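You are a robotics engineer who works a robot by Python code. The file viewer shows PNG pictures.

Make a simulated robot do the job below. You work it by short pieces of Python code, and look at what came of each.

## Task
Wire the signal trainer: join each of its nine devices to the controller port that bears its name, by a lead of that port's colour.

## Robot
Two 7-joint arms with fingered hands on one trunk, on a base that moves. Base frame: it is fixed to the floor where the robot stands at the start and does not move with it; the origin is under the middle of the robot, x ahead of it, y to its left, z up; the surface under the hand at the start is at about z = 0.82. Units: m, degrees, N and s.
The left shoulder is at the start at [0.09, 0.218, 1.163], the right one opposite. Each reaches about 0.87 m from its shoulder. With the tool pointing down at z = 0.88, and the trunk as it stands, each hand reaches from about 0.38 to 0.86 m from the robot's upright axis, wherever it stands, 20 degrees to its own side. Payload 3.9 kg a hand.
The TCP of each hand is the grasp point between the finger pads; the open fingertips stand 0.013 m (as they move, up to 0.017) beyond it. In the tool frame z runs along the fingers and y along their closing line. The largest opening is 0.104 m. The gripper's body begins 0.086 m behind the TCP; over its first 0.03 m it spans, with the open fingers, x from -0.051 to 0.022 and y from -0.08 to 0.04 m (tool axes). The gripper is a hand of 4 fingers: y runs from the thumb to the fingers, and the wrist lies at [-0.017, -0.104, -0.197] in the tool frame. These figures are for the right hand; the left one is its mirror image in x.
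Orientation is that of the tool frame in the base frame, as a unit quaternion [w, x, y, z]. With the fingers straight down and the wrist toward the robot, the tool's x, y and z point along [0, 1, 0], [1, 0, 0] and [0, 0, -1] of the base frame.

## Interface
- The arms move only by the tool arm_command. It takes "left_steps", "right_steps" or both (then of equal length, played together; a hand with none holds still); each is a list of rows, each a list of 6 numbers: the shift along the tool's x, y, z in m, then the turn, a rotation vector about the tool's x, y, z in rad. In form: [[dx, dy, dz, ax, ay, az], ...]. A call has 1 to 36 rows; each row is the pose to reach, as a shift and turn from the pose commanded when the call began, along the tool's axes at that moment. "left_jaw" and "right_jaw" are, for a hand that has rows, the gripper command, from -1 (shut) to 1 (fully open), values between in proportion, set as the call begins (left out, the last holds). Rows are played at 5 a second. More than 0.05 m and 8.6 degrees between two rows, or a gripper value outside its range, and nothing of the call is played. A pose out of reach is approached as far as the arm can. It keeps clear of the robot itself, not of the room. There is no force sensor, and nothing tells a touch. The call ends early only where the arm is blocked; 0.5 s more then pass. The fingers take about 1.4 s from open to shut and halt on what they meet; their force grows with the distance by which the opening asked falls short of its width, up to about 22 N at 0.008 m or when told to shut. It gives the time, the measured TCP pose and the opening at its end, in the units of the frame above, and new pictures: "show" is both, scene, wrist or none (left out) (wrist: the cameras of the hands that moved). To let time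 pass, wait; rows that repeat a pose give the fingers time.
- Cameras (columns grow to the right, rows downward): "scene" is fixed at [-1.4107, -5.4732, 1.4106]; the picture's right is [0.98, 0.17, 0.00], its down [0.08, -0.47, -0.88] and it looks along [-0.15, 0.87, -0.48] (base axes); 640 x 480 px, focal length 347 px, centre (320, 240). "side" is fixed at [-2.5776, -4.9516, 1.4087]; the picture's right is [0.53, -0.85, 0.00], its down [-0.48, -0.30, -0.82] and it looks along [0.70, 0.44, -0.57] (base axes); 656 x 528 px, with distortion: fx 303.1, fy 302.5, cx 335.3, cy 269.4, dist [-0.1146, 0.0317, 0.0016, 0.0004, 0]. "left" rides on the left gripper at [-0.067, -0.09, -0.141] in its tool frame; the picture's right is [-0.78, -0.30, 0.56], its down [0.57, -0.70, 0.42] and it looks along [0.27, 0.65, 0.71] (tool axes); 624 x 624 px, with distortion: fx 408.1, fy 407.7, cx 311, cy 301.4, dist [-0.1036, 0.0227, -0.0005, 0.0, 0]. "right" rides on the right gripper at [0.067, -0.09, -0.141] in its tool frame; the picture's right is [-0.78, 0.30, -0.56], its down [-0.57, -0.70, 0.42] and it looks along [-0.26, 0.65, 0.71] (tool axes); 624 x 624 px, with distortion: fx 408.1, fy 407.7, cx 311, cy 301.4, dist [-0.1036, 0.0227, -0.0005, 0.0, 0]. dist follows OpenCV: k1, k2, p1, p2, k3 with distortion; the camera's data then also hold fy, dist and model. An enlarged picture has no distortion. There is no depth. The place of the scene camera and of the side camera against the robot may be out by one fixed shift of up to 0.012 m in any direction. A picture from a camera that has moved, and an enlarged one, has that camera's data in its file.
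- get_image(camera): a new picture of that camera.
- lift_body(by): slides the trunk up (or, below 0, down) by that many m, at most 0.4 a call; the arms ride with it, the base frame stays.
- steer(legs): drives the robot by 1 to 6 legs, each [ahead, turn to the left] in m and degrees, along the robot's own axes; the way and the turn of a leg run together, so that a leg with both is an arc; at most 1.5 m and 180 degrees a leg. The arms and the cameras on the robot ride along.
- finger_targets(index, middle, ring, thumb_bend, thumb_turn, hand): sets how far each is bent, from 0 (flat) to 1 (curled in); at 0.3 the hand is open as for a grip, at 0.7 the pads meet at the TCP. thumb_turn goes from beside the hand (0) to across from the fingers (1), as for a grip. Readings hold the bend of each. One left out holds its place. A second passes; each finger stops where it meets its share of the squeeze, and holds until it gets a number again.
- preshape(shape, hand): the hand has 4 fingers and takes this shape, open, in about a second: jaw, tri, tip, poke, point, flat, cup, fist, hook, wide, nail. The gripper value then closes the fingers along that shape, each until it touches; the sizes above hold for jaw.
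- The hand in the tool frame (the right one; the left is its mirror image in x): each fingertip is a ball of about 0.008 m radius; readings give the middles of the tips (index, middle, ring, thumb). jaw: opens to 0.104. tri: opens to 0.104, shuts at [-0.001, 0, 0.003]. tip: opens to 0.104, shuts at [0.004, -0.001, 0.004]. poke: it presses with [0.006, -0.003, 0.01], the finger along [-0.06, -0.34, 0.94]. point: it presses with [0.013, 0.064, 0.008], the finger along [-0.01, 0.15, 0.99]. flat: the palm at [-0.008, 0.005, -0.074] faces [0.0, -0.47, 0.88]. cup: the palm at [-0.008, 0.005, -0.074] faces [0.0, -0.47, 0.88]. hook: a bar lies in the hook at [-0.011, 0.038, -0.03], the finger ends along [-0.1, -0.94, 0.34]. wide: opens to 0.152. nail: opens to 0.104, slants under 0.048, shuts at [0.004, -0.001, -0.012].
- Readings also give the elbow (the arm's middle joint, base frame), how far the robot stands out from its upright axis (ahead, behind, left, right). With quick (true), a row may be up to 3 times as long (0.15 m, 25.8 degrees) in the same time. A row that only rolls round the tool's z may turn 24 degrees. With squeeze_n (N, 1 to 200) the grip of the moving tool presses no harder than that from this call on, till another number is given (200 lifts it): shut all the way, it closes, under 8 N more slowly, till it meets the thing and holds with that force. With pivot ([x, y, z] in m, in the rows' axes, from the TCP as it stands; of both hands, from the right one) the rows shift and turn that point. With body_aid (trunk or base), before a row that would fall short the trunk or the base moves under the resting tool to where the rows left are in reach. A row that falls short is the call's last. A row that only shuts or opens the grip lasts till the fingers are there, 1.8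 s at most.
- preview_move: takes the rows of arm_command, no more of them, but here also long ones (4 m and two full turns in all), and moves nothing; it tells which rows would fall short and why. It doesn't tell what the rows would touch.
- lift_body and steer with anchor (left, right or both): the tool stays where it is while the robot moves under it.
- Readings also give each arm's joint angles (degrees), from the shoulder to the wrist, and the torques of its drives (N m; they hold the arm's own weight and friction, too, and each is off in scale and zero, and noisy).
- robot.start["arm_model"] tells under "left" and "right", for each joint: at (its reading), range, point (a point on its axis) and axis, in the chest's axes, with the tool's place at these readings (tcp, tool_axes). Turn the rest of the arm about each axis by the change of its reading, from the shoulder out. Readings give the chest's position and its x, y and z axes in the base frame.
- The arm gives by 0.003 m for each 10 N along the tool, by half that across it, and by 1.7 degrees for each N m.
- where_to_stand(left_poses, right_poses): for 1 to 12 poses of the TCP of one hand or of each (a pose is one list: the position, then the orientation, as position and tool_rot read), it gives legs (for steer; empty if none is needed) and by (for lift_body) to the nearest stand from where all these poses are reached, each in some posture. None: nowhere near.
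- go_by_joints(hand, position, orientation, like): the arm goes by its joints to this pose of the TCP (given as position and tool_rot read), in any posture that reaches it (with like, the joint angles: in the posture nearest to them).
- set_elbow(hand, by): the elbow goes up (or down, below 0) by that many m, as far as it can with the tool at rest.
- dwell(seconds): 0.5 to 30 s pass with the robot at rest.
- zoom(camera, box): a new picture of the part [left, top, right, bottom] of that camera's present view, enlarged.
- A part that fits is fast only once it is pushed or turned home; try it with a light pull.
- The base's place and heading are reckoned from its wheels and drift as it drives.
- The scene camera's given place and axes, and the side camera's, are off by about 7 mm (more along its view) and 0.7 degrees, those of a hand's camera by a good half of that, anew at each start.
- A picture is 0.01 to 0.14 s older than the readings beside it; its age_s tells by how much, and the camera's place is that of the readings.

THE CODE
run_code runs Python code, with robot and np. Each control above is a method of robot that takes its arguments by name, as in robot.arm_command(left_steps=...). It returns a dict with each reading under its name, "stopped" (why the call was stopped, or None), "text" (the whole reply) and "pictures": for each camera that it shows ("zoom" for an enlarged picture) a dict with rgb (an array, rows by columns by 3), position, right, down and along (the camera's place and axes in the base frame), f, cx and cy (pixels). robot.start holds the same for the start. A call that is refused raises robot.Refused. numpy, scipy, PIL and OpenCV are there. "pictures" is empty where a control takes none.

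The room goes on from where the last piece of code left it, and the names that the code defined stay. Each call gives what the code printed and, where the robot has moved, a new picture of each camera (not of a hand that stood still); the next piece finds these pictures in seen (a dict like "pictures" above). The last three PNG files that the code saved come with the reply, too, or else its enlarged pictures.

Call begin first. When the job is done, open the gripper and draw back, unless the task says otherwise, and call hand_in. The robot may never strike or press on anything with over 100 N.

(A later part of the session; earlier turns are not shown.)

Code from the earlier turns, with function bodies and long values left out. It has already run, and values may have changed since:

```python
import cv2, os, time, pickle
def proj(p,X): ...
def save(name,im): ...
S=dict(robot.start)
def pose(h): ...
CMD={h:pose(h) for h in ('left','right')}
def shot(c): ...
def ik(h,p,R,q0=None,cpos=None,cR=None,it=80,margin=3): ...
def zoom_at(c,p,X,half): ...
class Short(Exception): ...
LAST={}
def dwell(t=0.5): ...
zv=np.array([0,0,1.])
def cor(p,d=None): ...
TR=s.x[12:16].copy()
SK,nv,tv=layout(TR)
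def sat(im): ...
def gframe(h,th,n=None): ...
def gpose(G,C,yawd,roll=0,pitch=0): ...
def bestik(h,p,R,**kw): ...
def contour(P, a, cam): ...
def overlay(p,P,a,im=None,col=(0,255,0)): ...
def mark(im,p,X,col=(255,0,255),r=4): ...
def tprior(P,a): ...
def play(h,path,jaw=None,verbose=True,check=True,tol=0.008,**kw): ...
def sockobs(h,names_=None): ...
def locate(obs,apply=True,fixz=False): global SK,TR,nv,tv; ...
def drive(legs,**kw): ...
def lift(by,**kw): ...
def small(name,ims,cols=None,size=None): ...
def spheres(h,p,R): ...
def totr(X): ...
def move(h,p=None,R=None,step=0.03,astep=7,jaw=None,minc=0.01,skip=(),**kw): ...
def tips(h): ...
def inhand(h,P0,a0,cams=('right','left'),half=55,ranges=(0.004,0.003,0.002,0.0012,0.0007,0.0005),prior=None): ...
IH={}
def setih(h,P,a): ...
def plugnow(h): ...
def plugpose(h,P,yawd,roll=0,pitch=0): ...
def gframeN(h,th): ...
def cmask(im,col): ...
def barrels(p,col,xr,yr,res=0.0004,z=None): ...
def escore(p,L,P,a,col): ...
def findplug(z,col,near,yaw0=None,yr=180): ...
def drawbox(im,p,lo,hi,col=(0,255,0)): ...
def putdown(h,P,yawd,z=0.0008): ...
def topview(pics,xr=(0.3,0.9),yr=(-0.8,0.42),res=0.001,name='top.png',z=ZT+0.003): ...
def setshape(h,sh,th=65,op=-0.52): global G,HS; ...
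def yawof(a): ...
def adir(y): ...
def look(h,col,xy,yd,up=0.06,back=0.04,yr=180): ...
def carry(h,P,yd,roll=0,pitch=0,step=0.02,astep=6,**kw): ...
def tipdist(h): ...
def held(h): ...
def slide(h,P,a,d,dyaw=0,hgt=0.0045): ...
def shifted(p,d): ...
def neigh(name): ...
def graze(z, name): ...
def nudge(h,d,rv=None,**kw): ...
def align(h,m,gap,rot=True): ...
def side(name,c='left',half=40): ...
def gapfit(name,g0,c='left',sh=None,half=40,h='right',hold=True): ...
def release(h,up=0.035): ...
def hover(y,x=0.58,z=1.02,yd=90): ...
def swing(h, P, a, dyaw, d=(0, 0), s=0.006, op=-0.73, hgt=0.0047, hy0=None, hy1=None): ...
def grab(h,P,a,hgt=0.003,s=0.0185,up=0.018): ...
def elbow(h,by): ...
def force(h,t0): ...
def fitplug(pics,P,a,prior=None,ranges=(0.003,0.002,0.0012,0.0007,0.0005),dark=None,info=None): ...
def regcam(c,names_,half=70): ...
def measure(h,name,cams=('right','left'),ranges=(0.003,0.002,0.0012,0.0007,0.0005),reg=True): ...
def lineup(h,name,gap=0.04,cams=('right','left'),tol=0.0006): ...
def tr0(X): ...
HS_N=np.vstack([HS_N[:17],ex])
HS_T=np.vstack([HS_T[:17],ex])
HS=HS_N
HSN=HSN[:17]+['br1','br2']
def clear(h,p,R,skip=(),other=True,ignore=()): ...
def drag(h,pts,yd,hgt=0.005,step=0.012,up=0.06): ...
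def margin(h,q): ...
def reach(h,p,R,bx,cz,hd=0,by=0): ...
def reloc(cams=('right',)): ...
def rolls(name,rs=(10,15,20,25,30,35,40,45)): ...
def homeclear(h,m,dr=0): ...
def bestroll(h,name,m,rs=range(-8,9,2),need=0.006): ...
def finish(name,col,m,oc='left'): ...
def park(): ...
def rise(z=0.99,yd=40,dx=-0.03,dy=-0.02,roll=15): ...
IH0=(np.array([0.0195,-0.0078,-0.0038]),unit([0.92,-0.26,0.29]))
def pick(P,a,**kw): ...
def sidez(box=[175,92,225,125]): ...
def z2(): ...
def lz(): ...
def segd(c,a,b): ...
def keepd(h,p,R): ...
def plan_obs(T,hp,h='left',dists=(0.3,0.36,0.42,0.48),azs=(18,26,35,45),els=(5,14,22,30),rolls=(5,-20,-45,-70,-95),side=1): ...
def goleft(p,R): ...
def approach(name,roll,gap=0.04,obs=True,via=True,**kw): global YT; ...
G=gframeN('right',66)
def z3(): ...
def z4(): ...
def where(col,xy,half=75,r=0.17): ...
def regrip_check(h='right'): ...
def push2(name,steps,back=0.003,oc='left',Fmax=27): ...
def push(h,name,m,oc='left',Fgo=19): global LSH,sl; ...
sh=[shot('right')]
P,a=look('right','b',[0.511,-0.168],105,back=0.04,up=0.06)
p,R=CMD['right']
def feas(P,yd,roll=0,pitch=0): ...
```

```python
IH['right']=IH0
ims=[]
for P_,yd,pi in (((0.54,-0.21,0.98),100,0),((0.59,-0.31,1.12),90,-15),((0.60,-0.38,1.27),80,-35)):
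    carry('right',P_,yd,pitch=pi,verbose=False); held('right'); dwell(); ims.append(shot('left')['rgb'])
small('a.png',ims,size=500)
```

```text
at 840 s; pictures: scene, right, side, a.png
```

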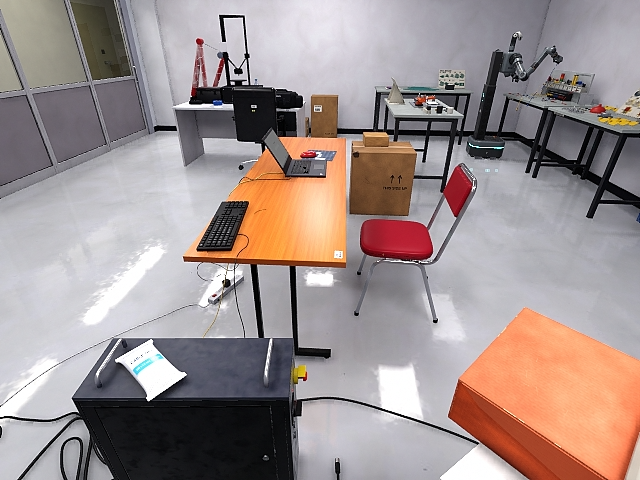

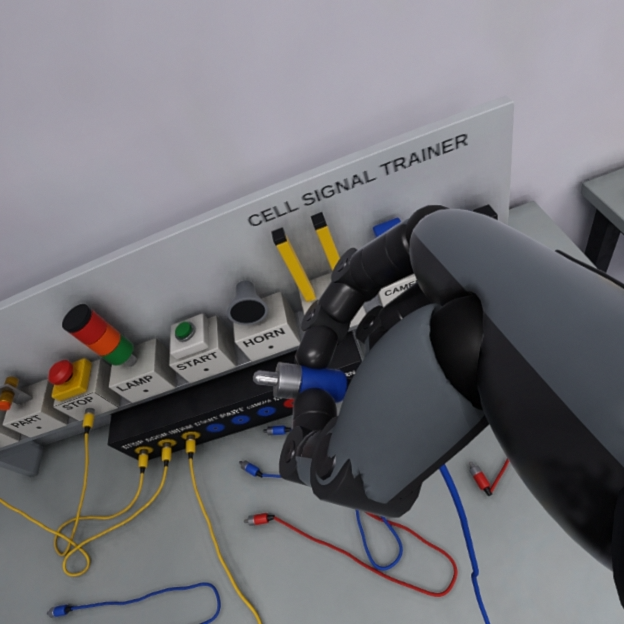

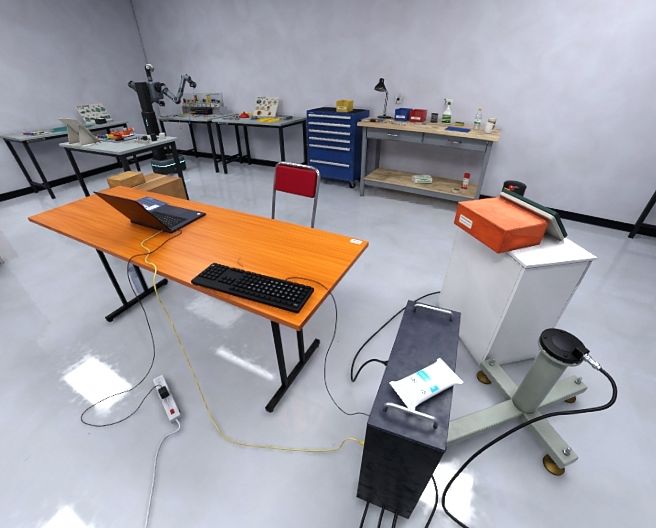

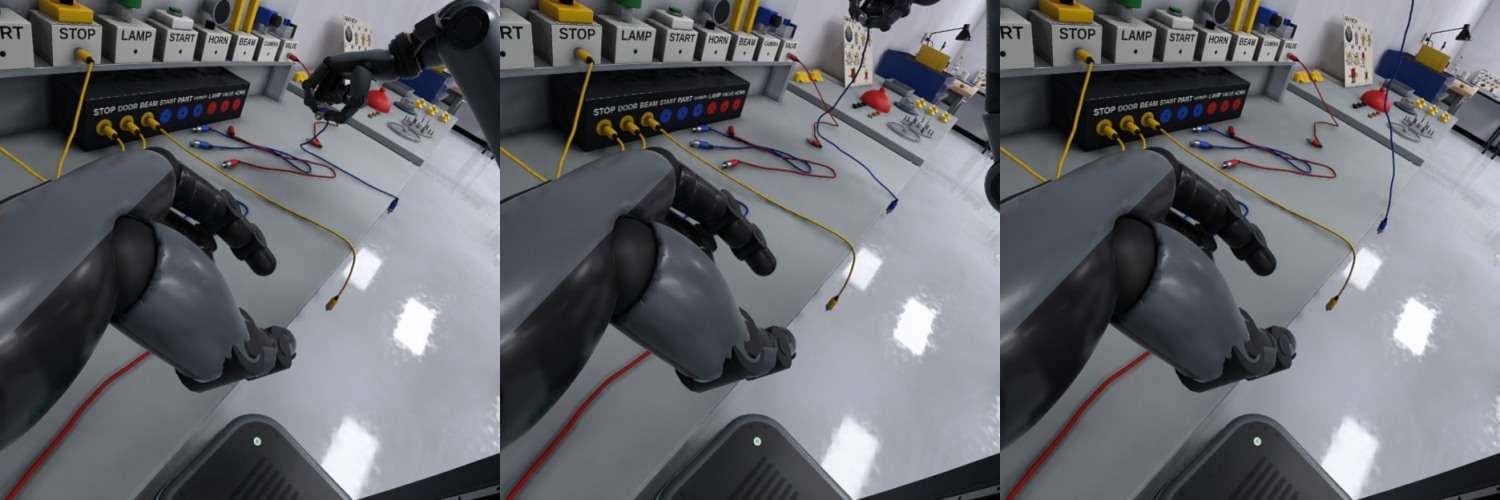

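```python
ims=[]
for P_,yd,pi in (((0.56,-0.43,1.35),78,-50),((0.55,-0.45,1.40),75,-58),((0.55,-0.45,1.44),75,-60)):
    carry('right',P_,yd,pitch=pi,step=0.012,verbose=False); held('right'); dwell(); s_=cor(shot('left')); ims.append(zoom_at('left',s_,[0.48,-0.48,0.86],90)['rgb'])
small('a.png',ims,size=450); print(S['right_joint angles'],tipdist('right'))
```

```text
[14.2, 60.0, 58.2, 108.6, 102.0, -97.2, 78.9] 0.023883257734237117
at 851 s; pictures: scene, right, side, a.png
```

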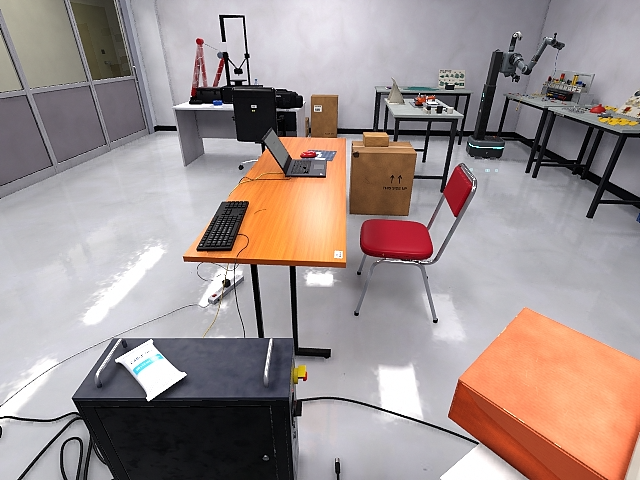

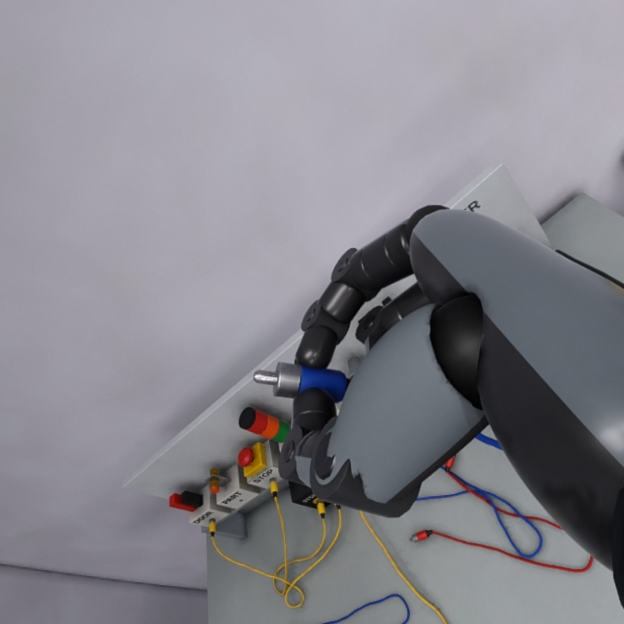

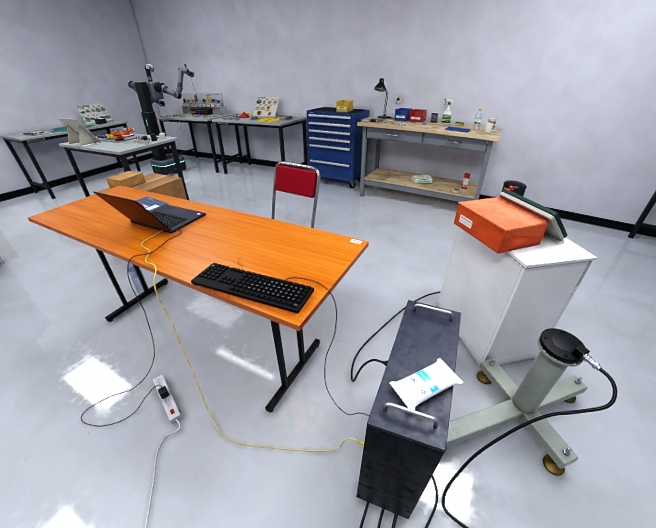

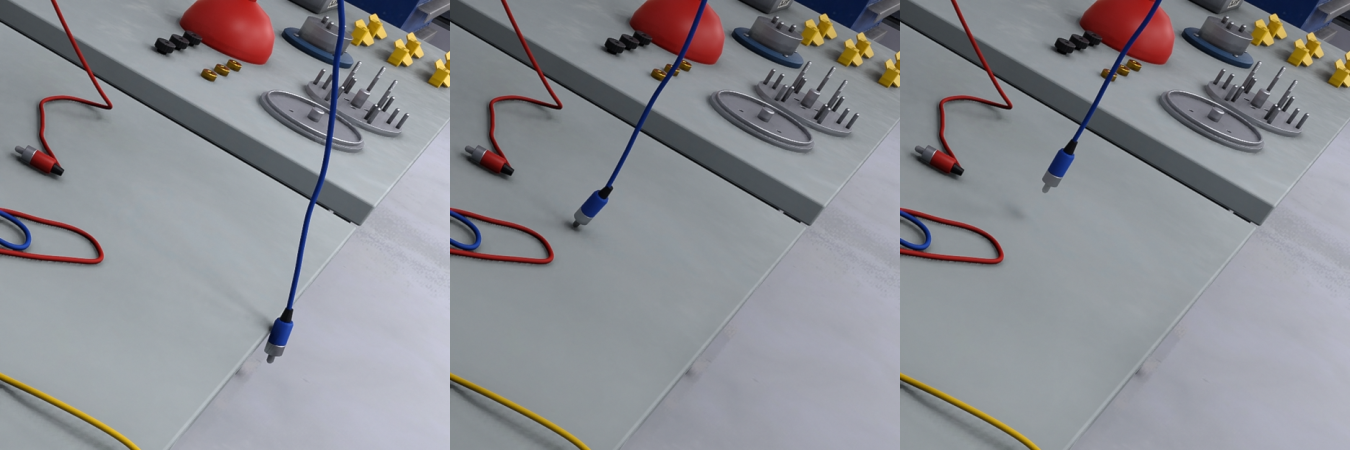

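```python
ims=[]
carry('right',(0.525,-0.47,1.43),75,pitch=-60,step=0.008,verbose=False); dwell(2)
for P_,yd,pi in (((0.525,-0.49,1.395),75,-60),((0.525,-0.57,1.35),75,-55),((0.53,-0.63,1.27),70,-40),((0.58,-0.64,1.15),55,-20),((0.64,-0.56,1.06),35,0)):
    carry('right',P_,yd,pitch=pi,step=0.015,verbose=False); held('right'); dwell(); s_=cor(shot('left')); ims.append(zoom_at('left',s_,[0.52,-0.53,0.86],90)['rgb'])
small('a.png',ims[1:],size=400); print(S['right_joint angles'],tipdist('right'))
```

```text
[-6.6, 58.1, 13.0, 109.7, 29.1, -81.8, 82.4] 0.022600221237855246
at 871 s; pictures: scene, right, side, a.png
```

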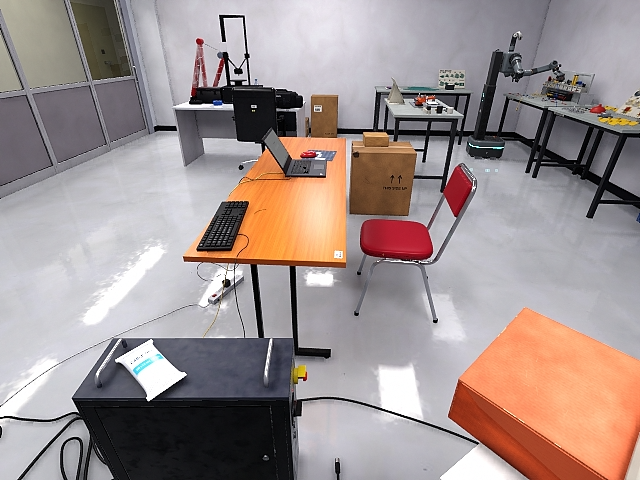

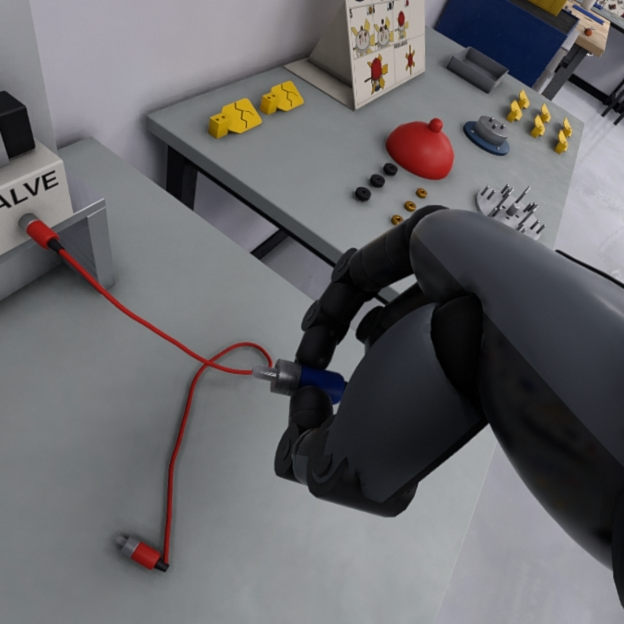

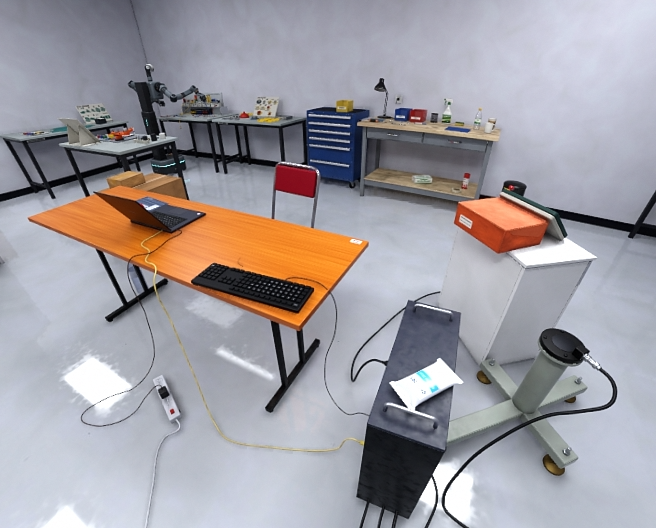

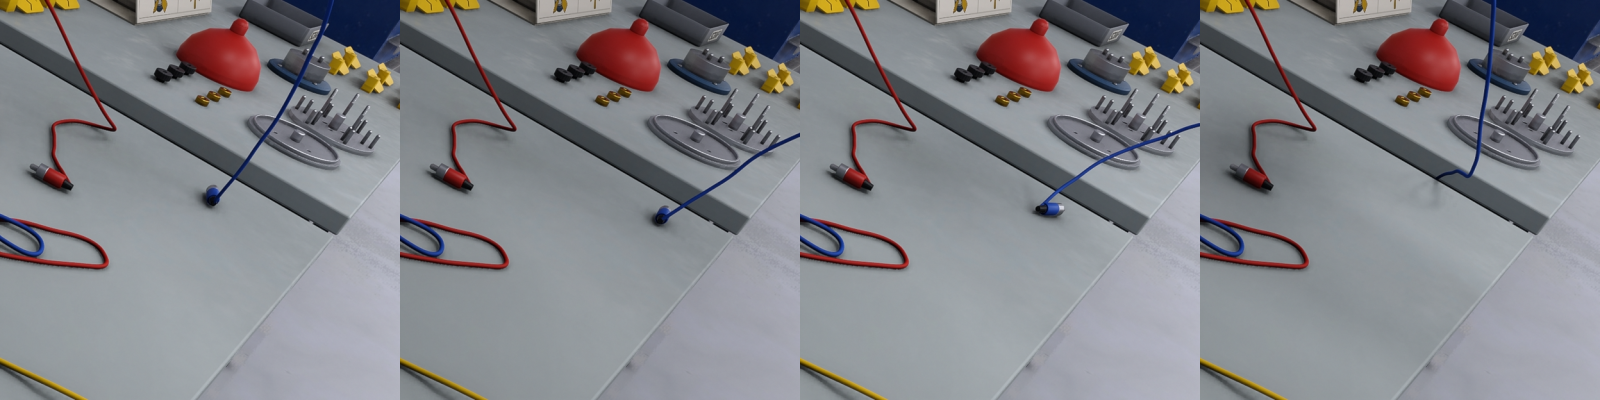

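```python
ims=[]
def lv(X,half=100):
    s_=cor(shot('left')); return zoom_at('left',s_,X,half)['rgb']
for P_,yd,pi in (((0.58,-0.62,1.18),55,-25),((0.55,-0.66,1.33),65,-50),((0.55,-0.67,1.42),70,-60),((0.55,-0.65,1.45),70,-60)):
    carry('right',P_,yd,pitch=pi,step=0.012,verbose=False); held('right'); dwell(); ims.append(lv([0.52,-0.62,0.86],80))
small('a.png',ims,size=400); print(S['right_joint angles'],tipdist('right'))
```

```text
[25.6, 86.9, 44.7, 50.2, 104.4, -101.3, 46.7] 0.023428828395803347
at 887 s; pictures: scene, right, side, a.png
```

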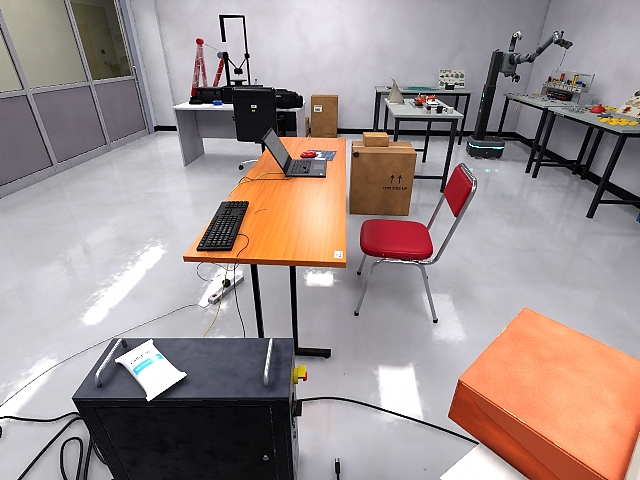

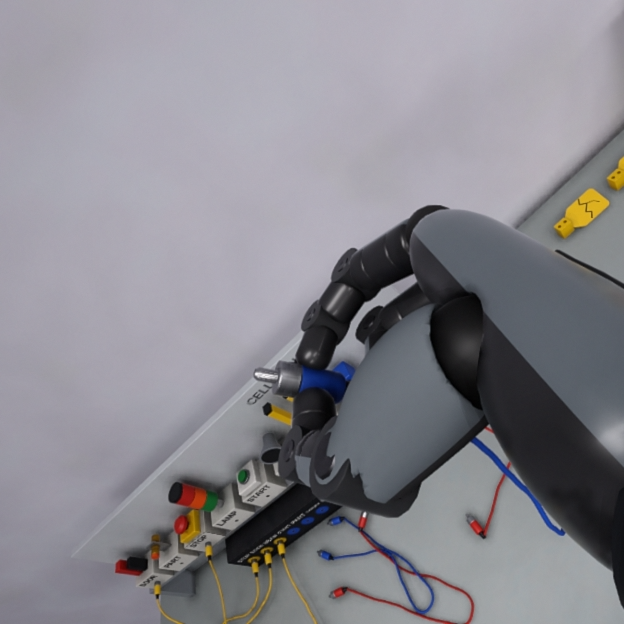

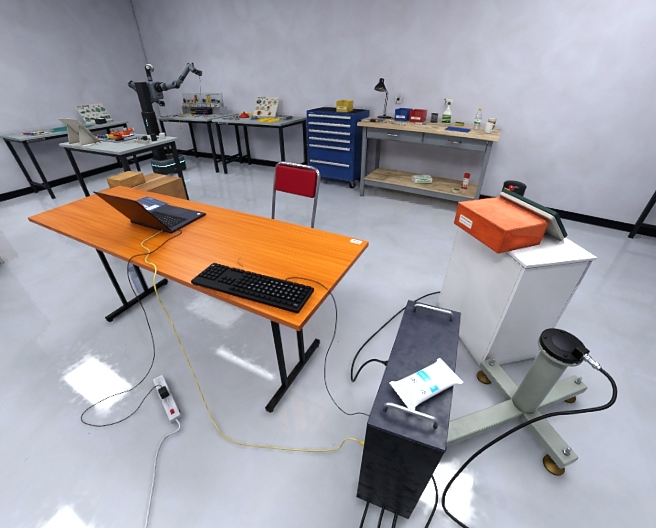

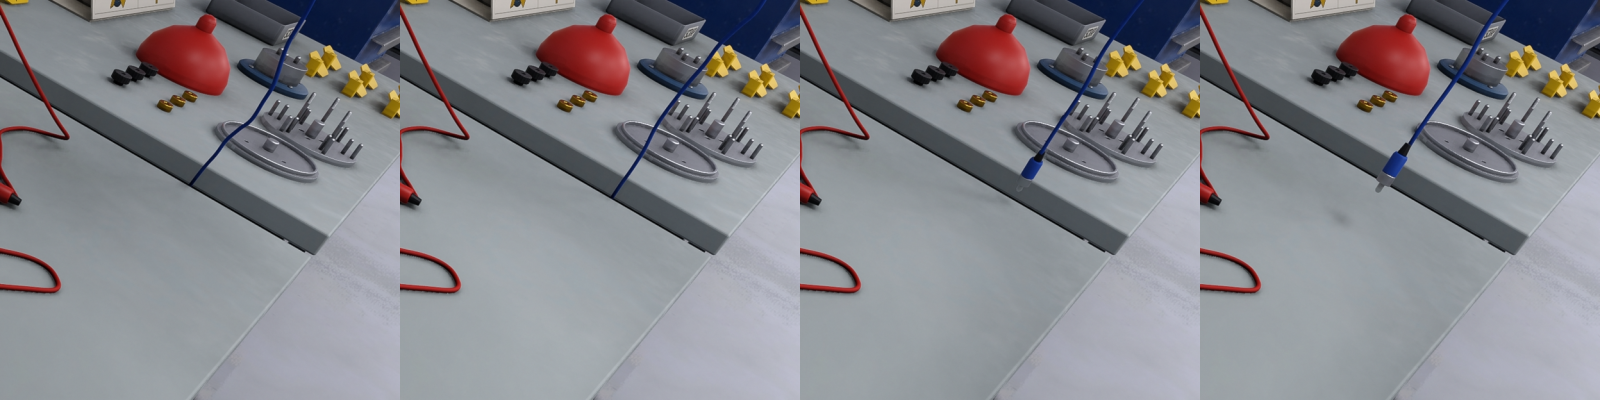

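```python
ims=[]
carry('right',(0.51,-0.39,1.435),75,pitch=-60,step=0.01,verbose=False); dwell(3)
carry('right',(0.51,-0.39,1.41),75,pitch=-60,step=0.005,verbose=False); dwell(1); ims.append(lv([0.52,-0.5,0.84],80))
for P_,yd,pi in (((0.51,-0.45,1.398),75,-60),((0.51,-0.54,1.39),75,-60),((0.51,-0.63,1.37),72,-57)):
    carry('right',P_,yd,pitch=pi,step=0.01,verbose=False); held('right'); dwell(); ims.append(lv([0.52,-0.5,0.84],80))
small('a.png',ims,size=400); print(S['right_joint angles'],tipdist('right'))
```

```text
[4.9, 71.1, 64.5, 72.0, 103.3, -103.4, 47.6] 0.024584547992590747
at 911 s; pictures: scene, right, side, a.png
```

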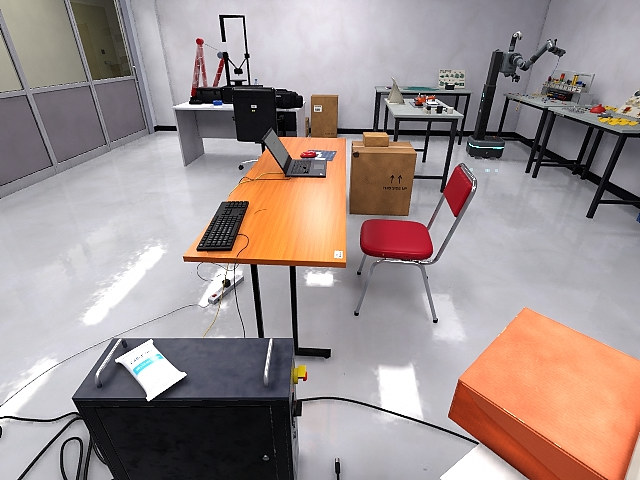

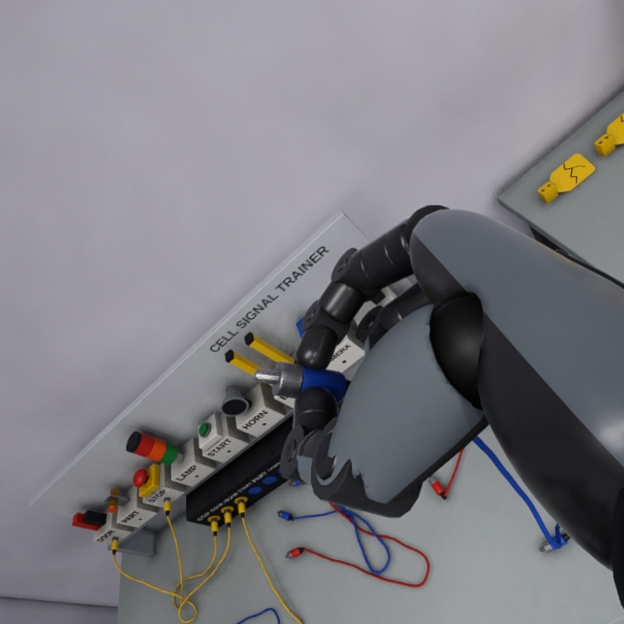

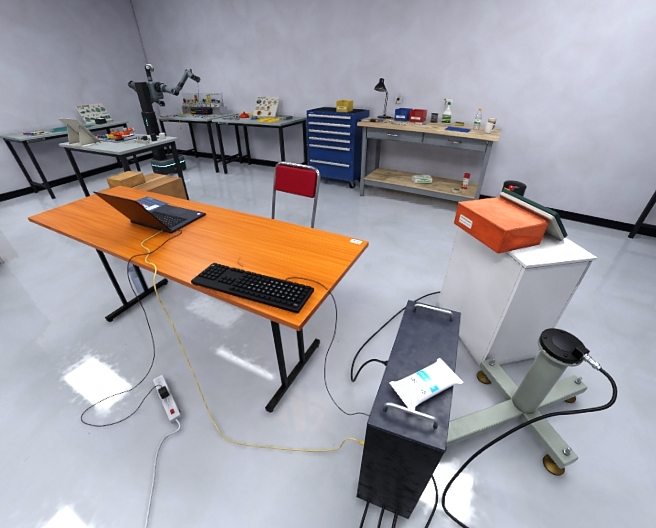

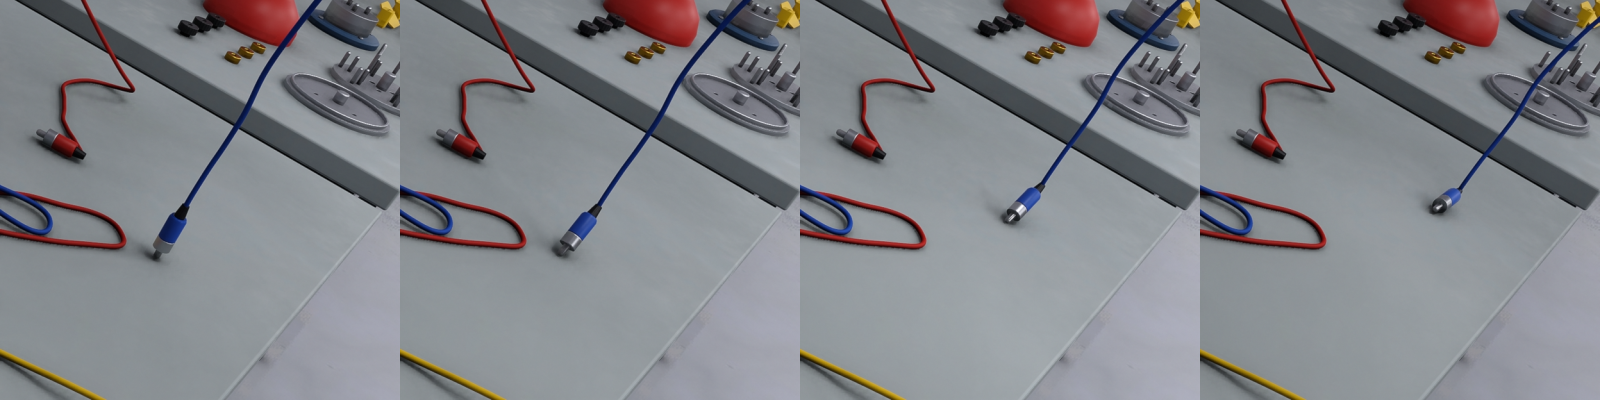

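```python
ims=[]
for P_,yd,pi in (((0.53,-0.70,1.31),68,-48),((0.60,-0.72,1.23),55,-32),((0.66,-0.68,1.15),45,-18),((0.68,-0.60,1.09),35,-5)):
    carry('right',P_,yd,pitch=pi,step=0.012,verbose=False); held('right'); dwell(); ims.append(lv([0.56,-0.56,0.85],80))
small('a.png',ims,size=400); print(S['right_joint angles'],tipdist('right'))
```

```text
[-0.8, 67.7, 9.6, 98.6, 39.9, -73.5, 83.2] 0.024584547992590796
at 923 s; pictures: scene, right, side, a.png
```

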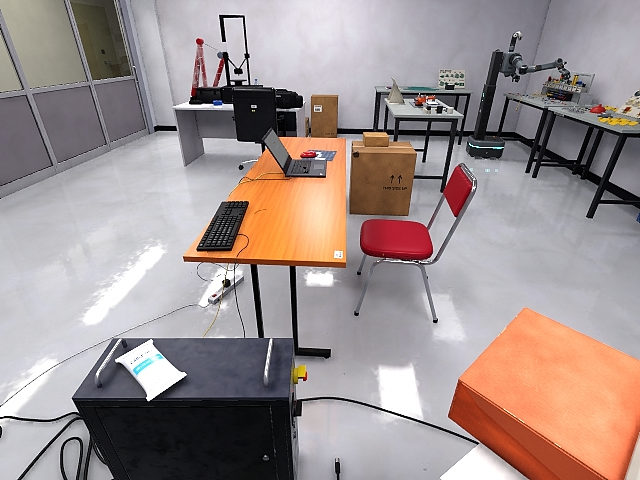

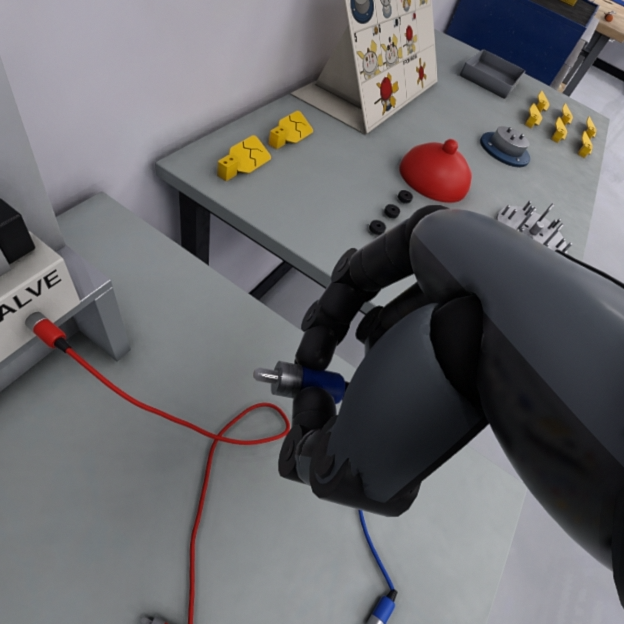

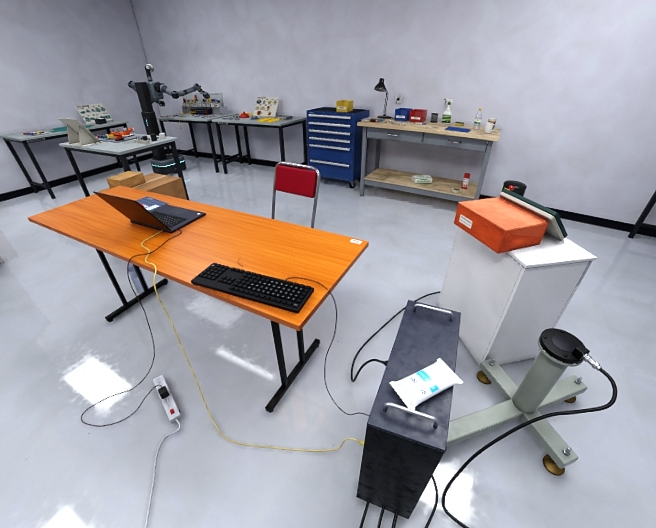

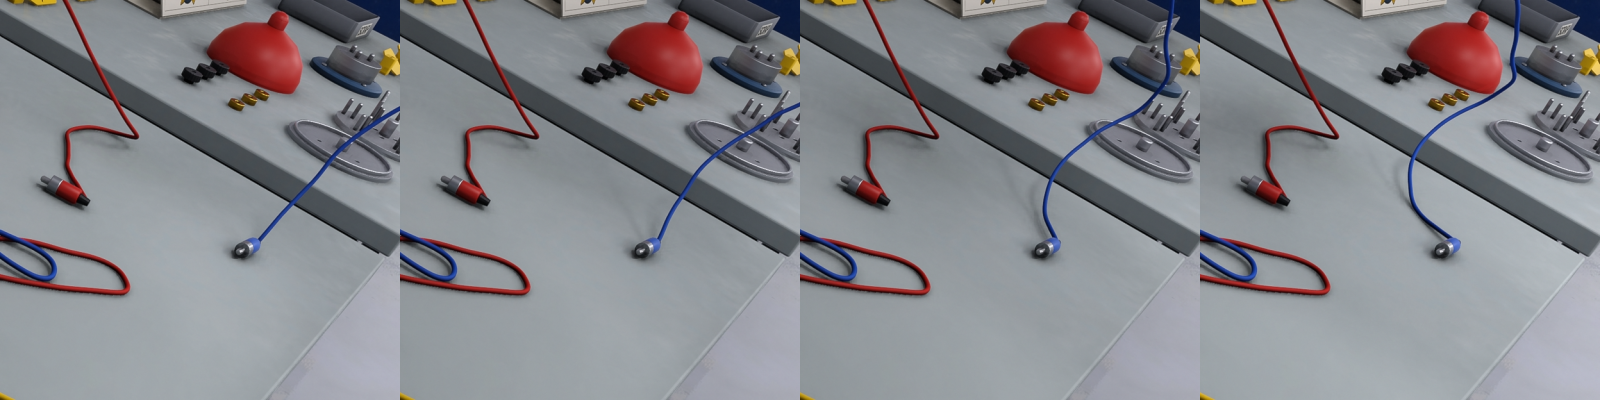

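```python
carry('right',(0.63,-0.52,1.07),55,verbose=False); held('right')
drive([[0.08,0]]); reloc(('right','left')); YT=np.degrees(TR[3]); print(TR)
rolls('dCAMERA'); held('right')
save('a.png',lv([0.56,-0.56,0.85],110))
```

```text
base [0.2, -0.0008, -0.1] None [0.1986, -0.0014, 1.2796]
locate n 13 rms 0.402 change mm [-2.38  0.14  1.    4.72]
[ 0.7896 -0.1693  0.8617  0.0911]
10 (-0.0008, 'cam', 'beam'); 15 (0.0017, 'tbase', 'camera'); 20 (0.0004, 'tbase', 'camera'); 25 (0.0006, 'tbase', 'camera'); 30 (0.0007, 'tbase', 'camera'); 35 (0.0006, 'tbase', 'camera'); 40 (0.0004, 'tbase', 'camera'); 45 (0.0012, 'tbase', 'camera');
at 927 s; pictures: scene, right, left, side, a.png
```

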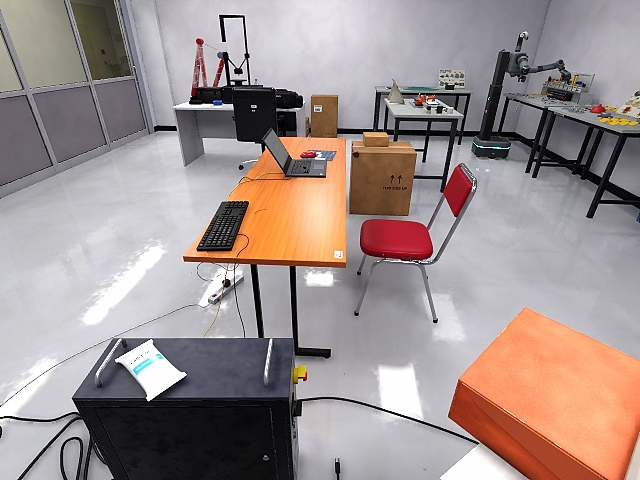

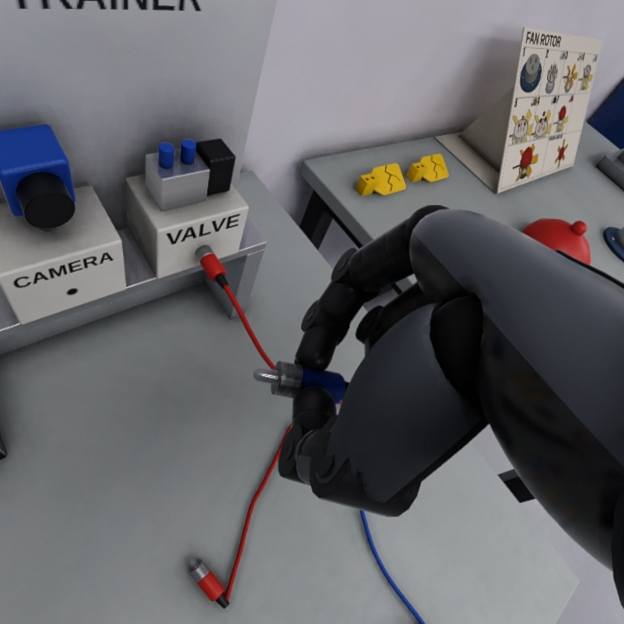

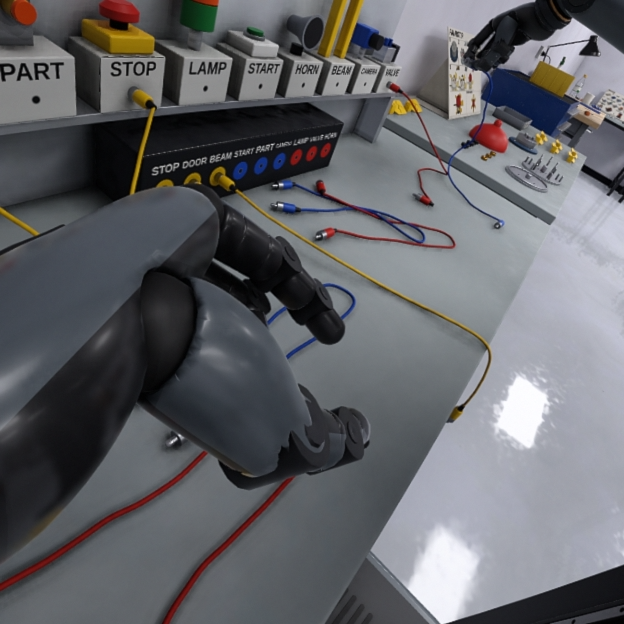

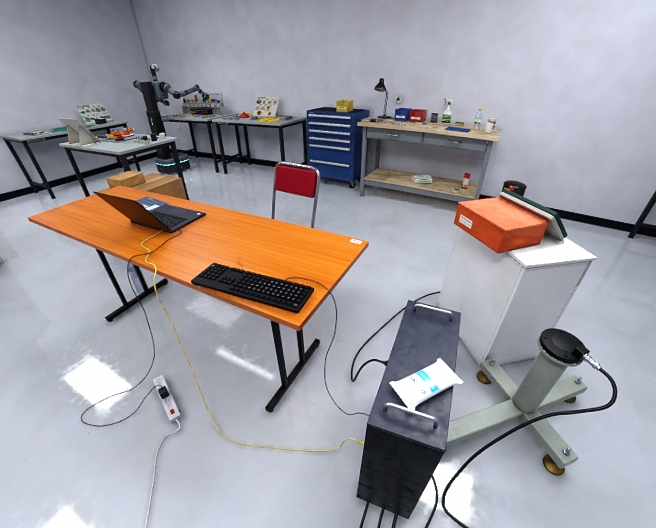

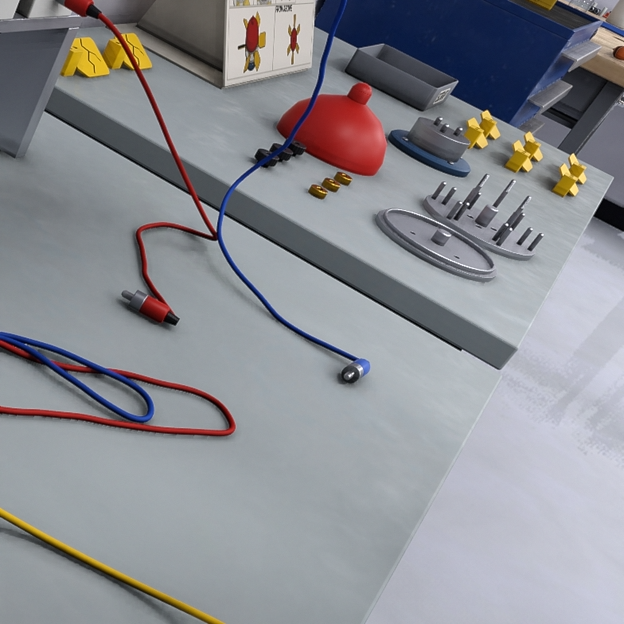

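```python
m=approach('dCAMERA',24,gap=0.055)
print([(d,homeclear('right',m,d)) for d in (-10,-5,0,5,10,15)])
s_=cor(shot('left')); z=zoom_at('left',s_,SK['dCAMERA']-nv*0.04+zv*0.07,110); im=z['rgb'].copy()
c,r=spheres('right',*pose('right'))
for n in ('tbase','tmcp','palm','cam','tip_'):
    i=HSN.index(n); cv2.circle(im,tuple(int(v) for v in proj(z,c[i])),int(r[i]/np.linalg.norm(c[i]-z['position'])*z['f']),(0,255,0),1)
save('b.png',im)
```

```text
right at [ 0.7687 -0.4704  0.9564] err mm [ 0.2  0.8 -0.5] deg [0.2 0.2 0.2] w 0.0045 q [17.5, 52.6, -11.2, 92.4, 39.6, -96.6, 118.2] elbow z 1.1202
obs [  1.46   0.42  26.     5.   -95.  ] [ 0.7164 -0.2486  0.9255] [ 14.  -5. -49.  65.  -7.   8. 109.]
tip(depth,right,up) [-57.73  -2.02   2.09] axis(r,u) [-1.2  6.1] inl 83 td 25.0 tool [18.4 -8.3 -4.6] [ 0.925 -0.323  0.199]  r:[-1.1  0.6 -0.3]1 l:[ 0.6 -0.1  1.4]2
tip(depth,right,up) [-55.04   0.31   0.26] axis(r,u) [ 1.  -0.8] inl 86 td 25.0 tool [17.5 -8.8 -5.6] [ 0.931 -0.3    0.21 ]  r:[-1.3  1.7 -0.2]1 l:[ 0.6 -0.2  1.4]2
[(-10, (-0.0091, 'tbase', 'camera')), (-5, (-0.0113, 'tbase', 'camera')), (0, (-0.0109, 'tbase', 'camera')), (5, (-0.0106, 'tbase', 'camera')), (10, (-0.0107, 'tbase', 'camera')), (15, (-0.0111, 'tbase', 'camera'))]
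at 937 s; pictures: scene, right, left, side, a.png, b.png
```

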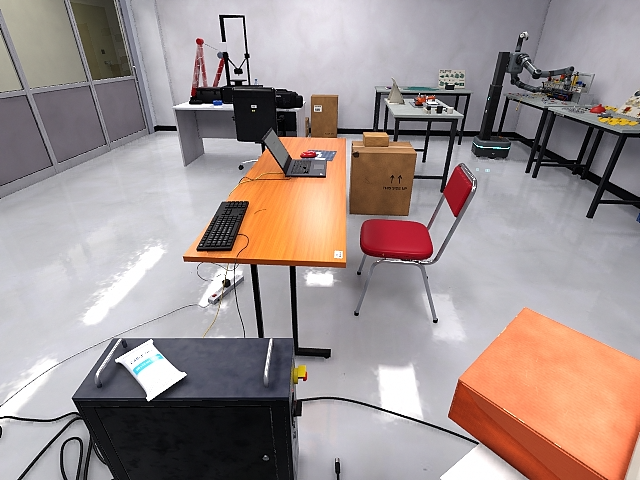

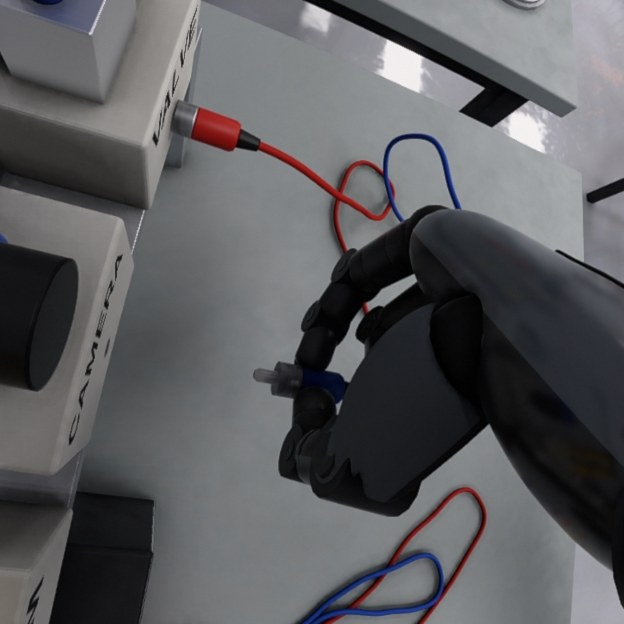

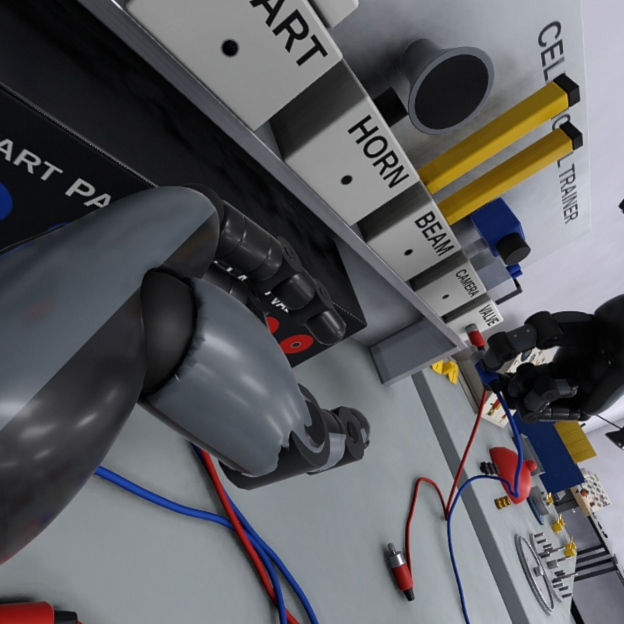

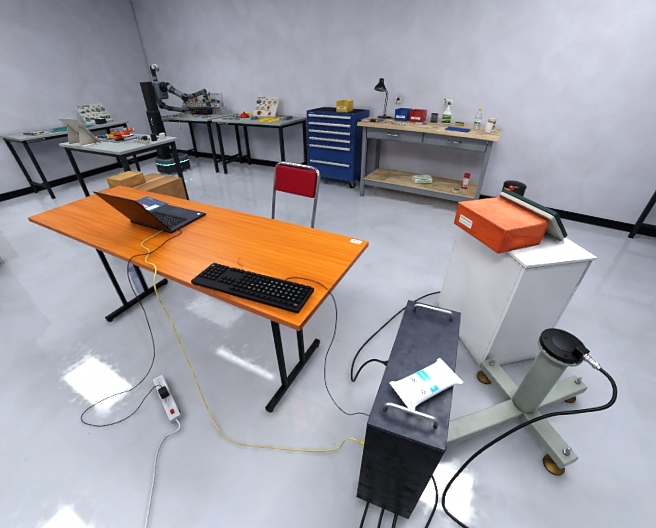

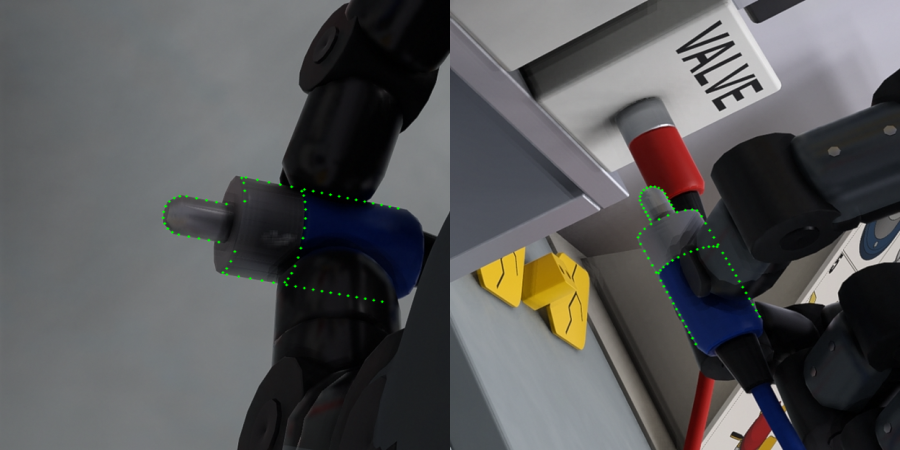

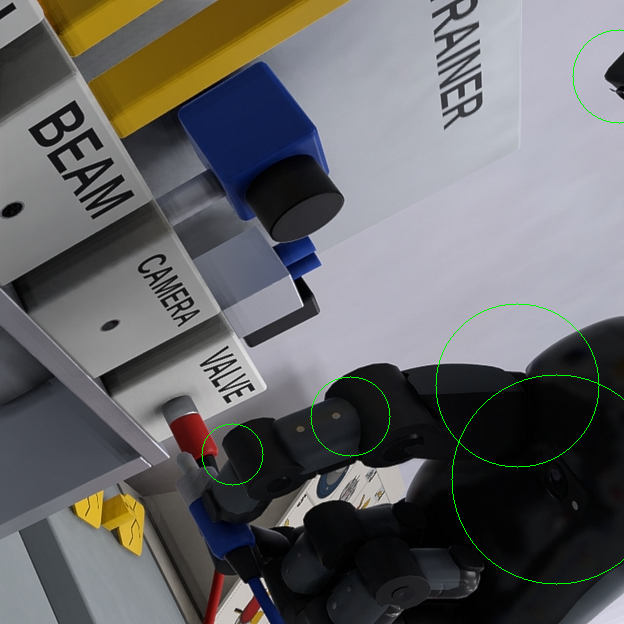

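```python
e=m[2]; nudge('right',nv*(-e[0]-0.004),step=0.008,minc=None); dwell()
s_=cor(shot('left')); z=zoom_at('left',s_,SK['dCAMERA']-nv*0.01+zv*0.06,75); zs=robot.zoom(camera='scene',box=[555,65,590,100])['pictures']['zoom']
small('a.png',[z['rgb'],shot('right')['rgb']],size=624)
```

```text
at 940 s; pictures: scene, right, side, a.png
```

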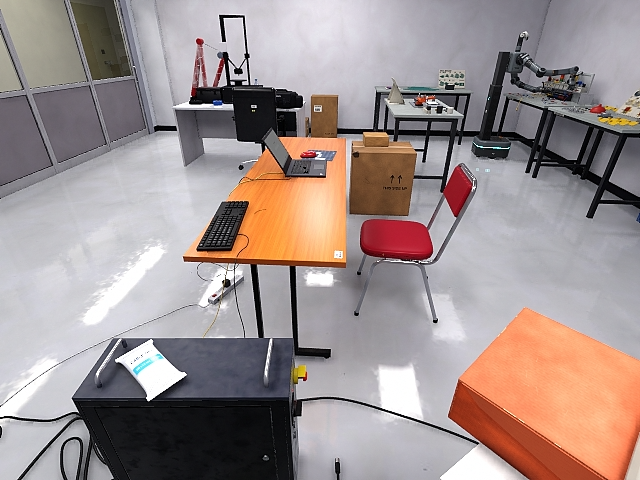

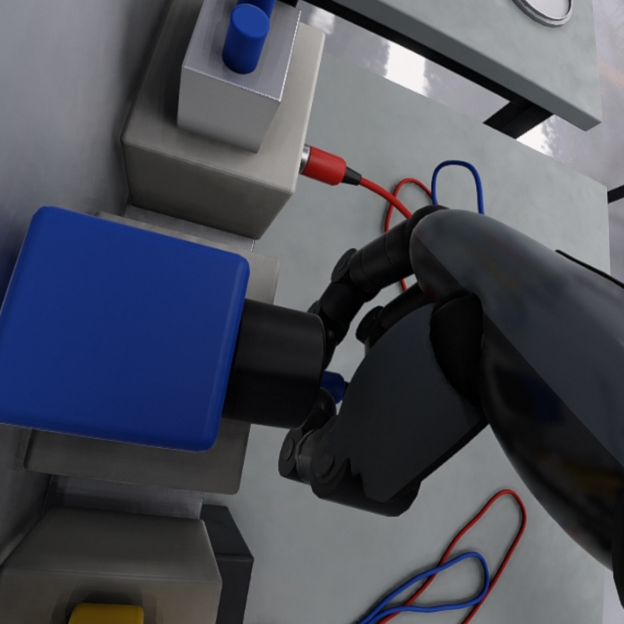

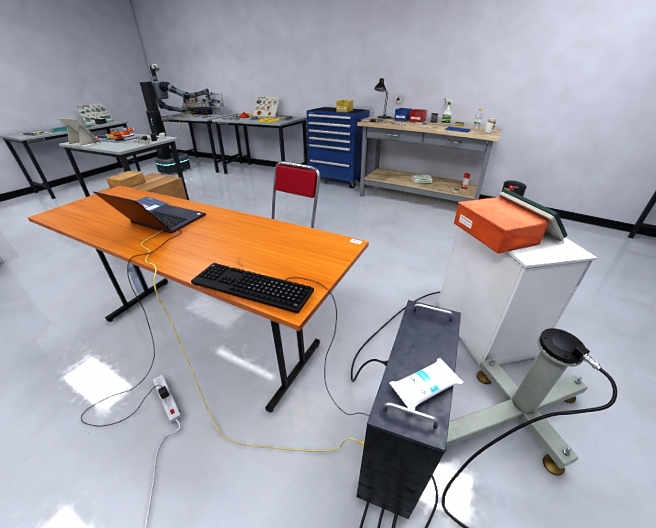

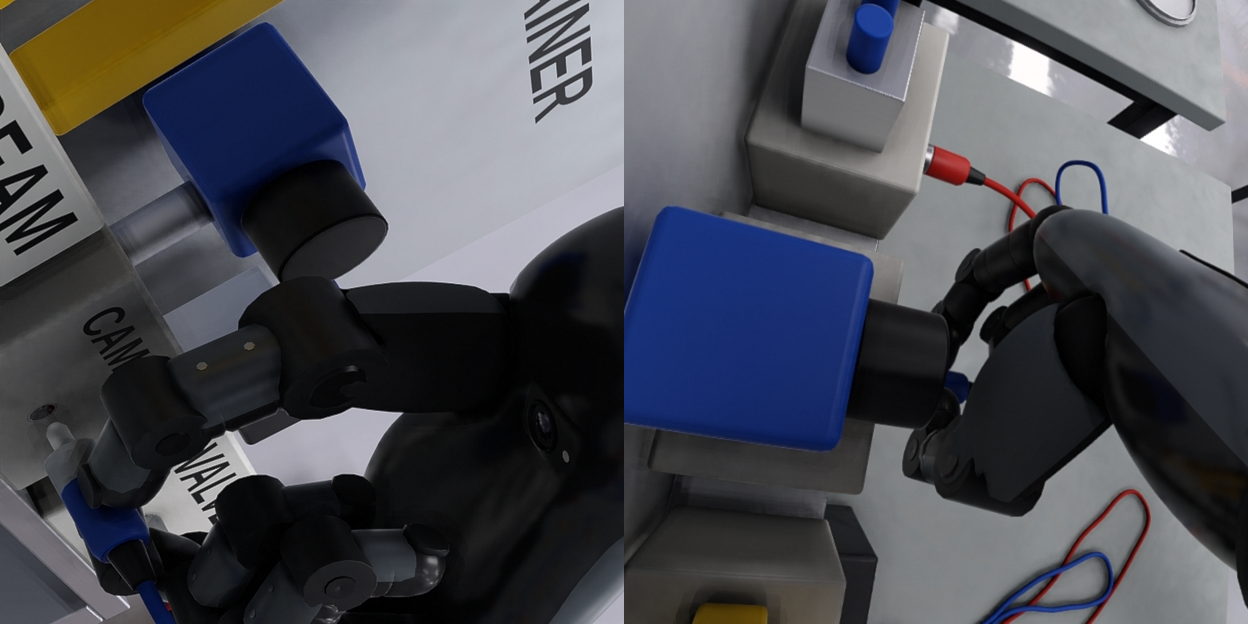

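```python
for A_ in (HS_N,HS_T,HS): A_[HSN.index('tbase'),3]=0.018
m2=(m[0],m[1],np.r_[-0.004,m[2][1:]],m[3],m[4]); print(homeclear('right',m2))
F,mv=push('right','dCAMERA',m2,'left'); print(F,mv)
```

```text
(-0.0061, 'cam', 'back')
Traceback (most recent call last):
  File "code112", line 4, in <module>
    F,mv=push('right','dCAMERA',m2,'left'); print(F,mv)
         ~~~~^^^^^^^^^^^^^^^^^^^^^^^^^^^^^
  File "code98", line 6, in push
    if c[0]<-0.002: raise Short(f'clearance at home {c}')
                    ^^^^^^^^^^^^^^^^^^^^^^^^^^^^^^^^^^^^^
Short: clearance at home (-0.0061, 'cam', 'back')
at 940 s; pictures: none, as the robot has not moved
```

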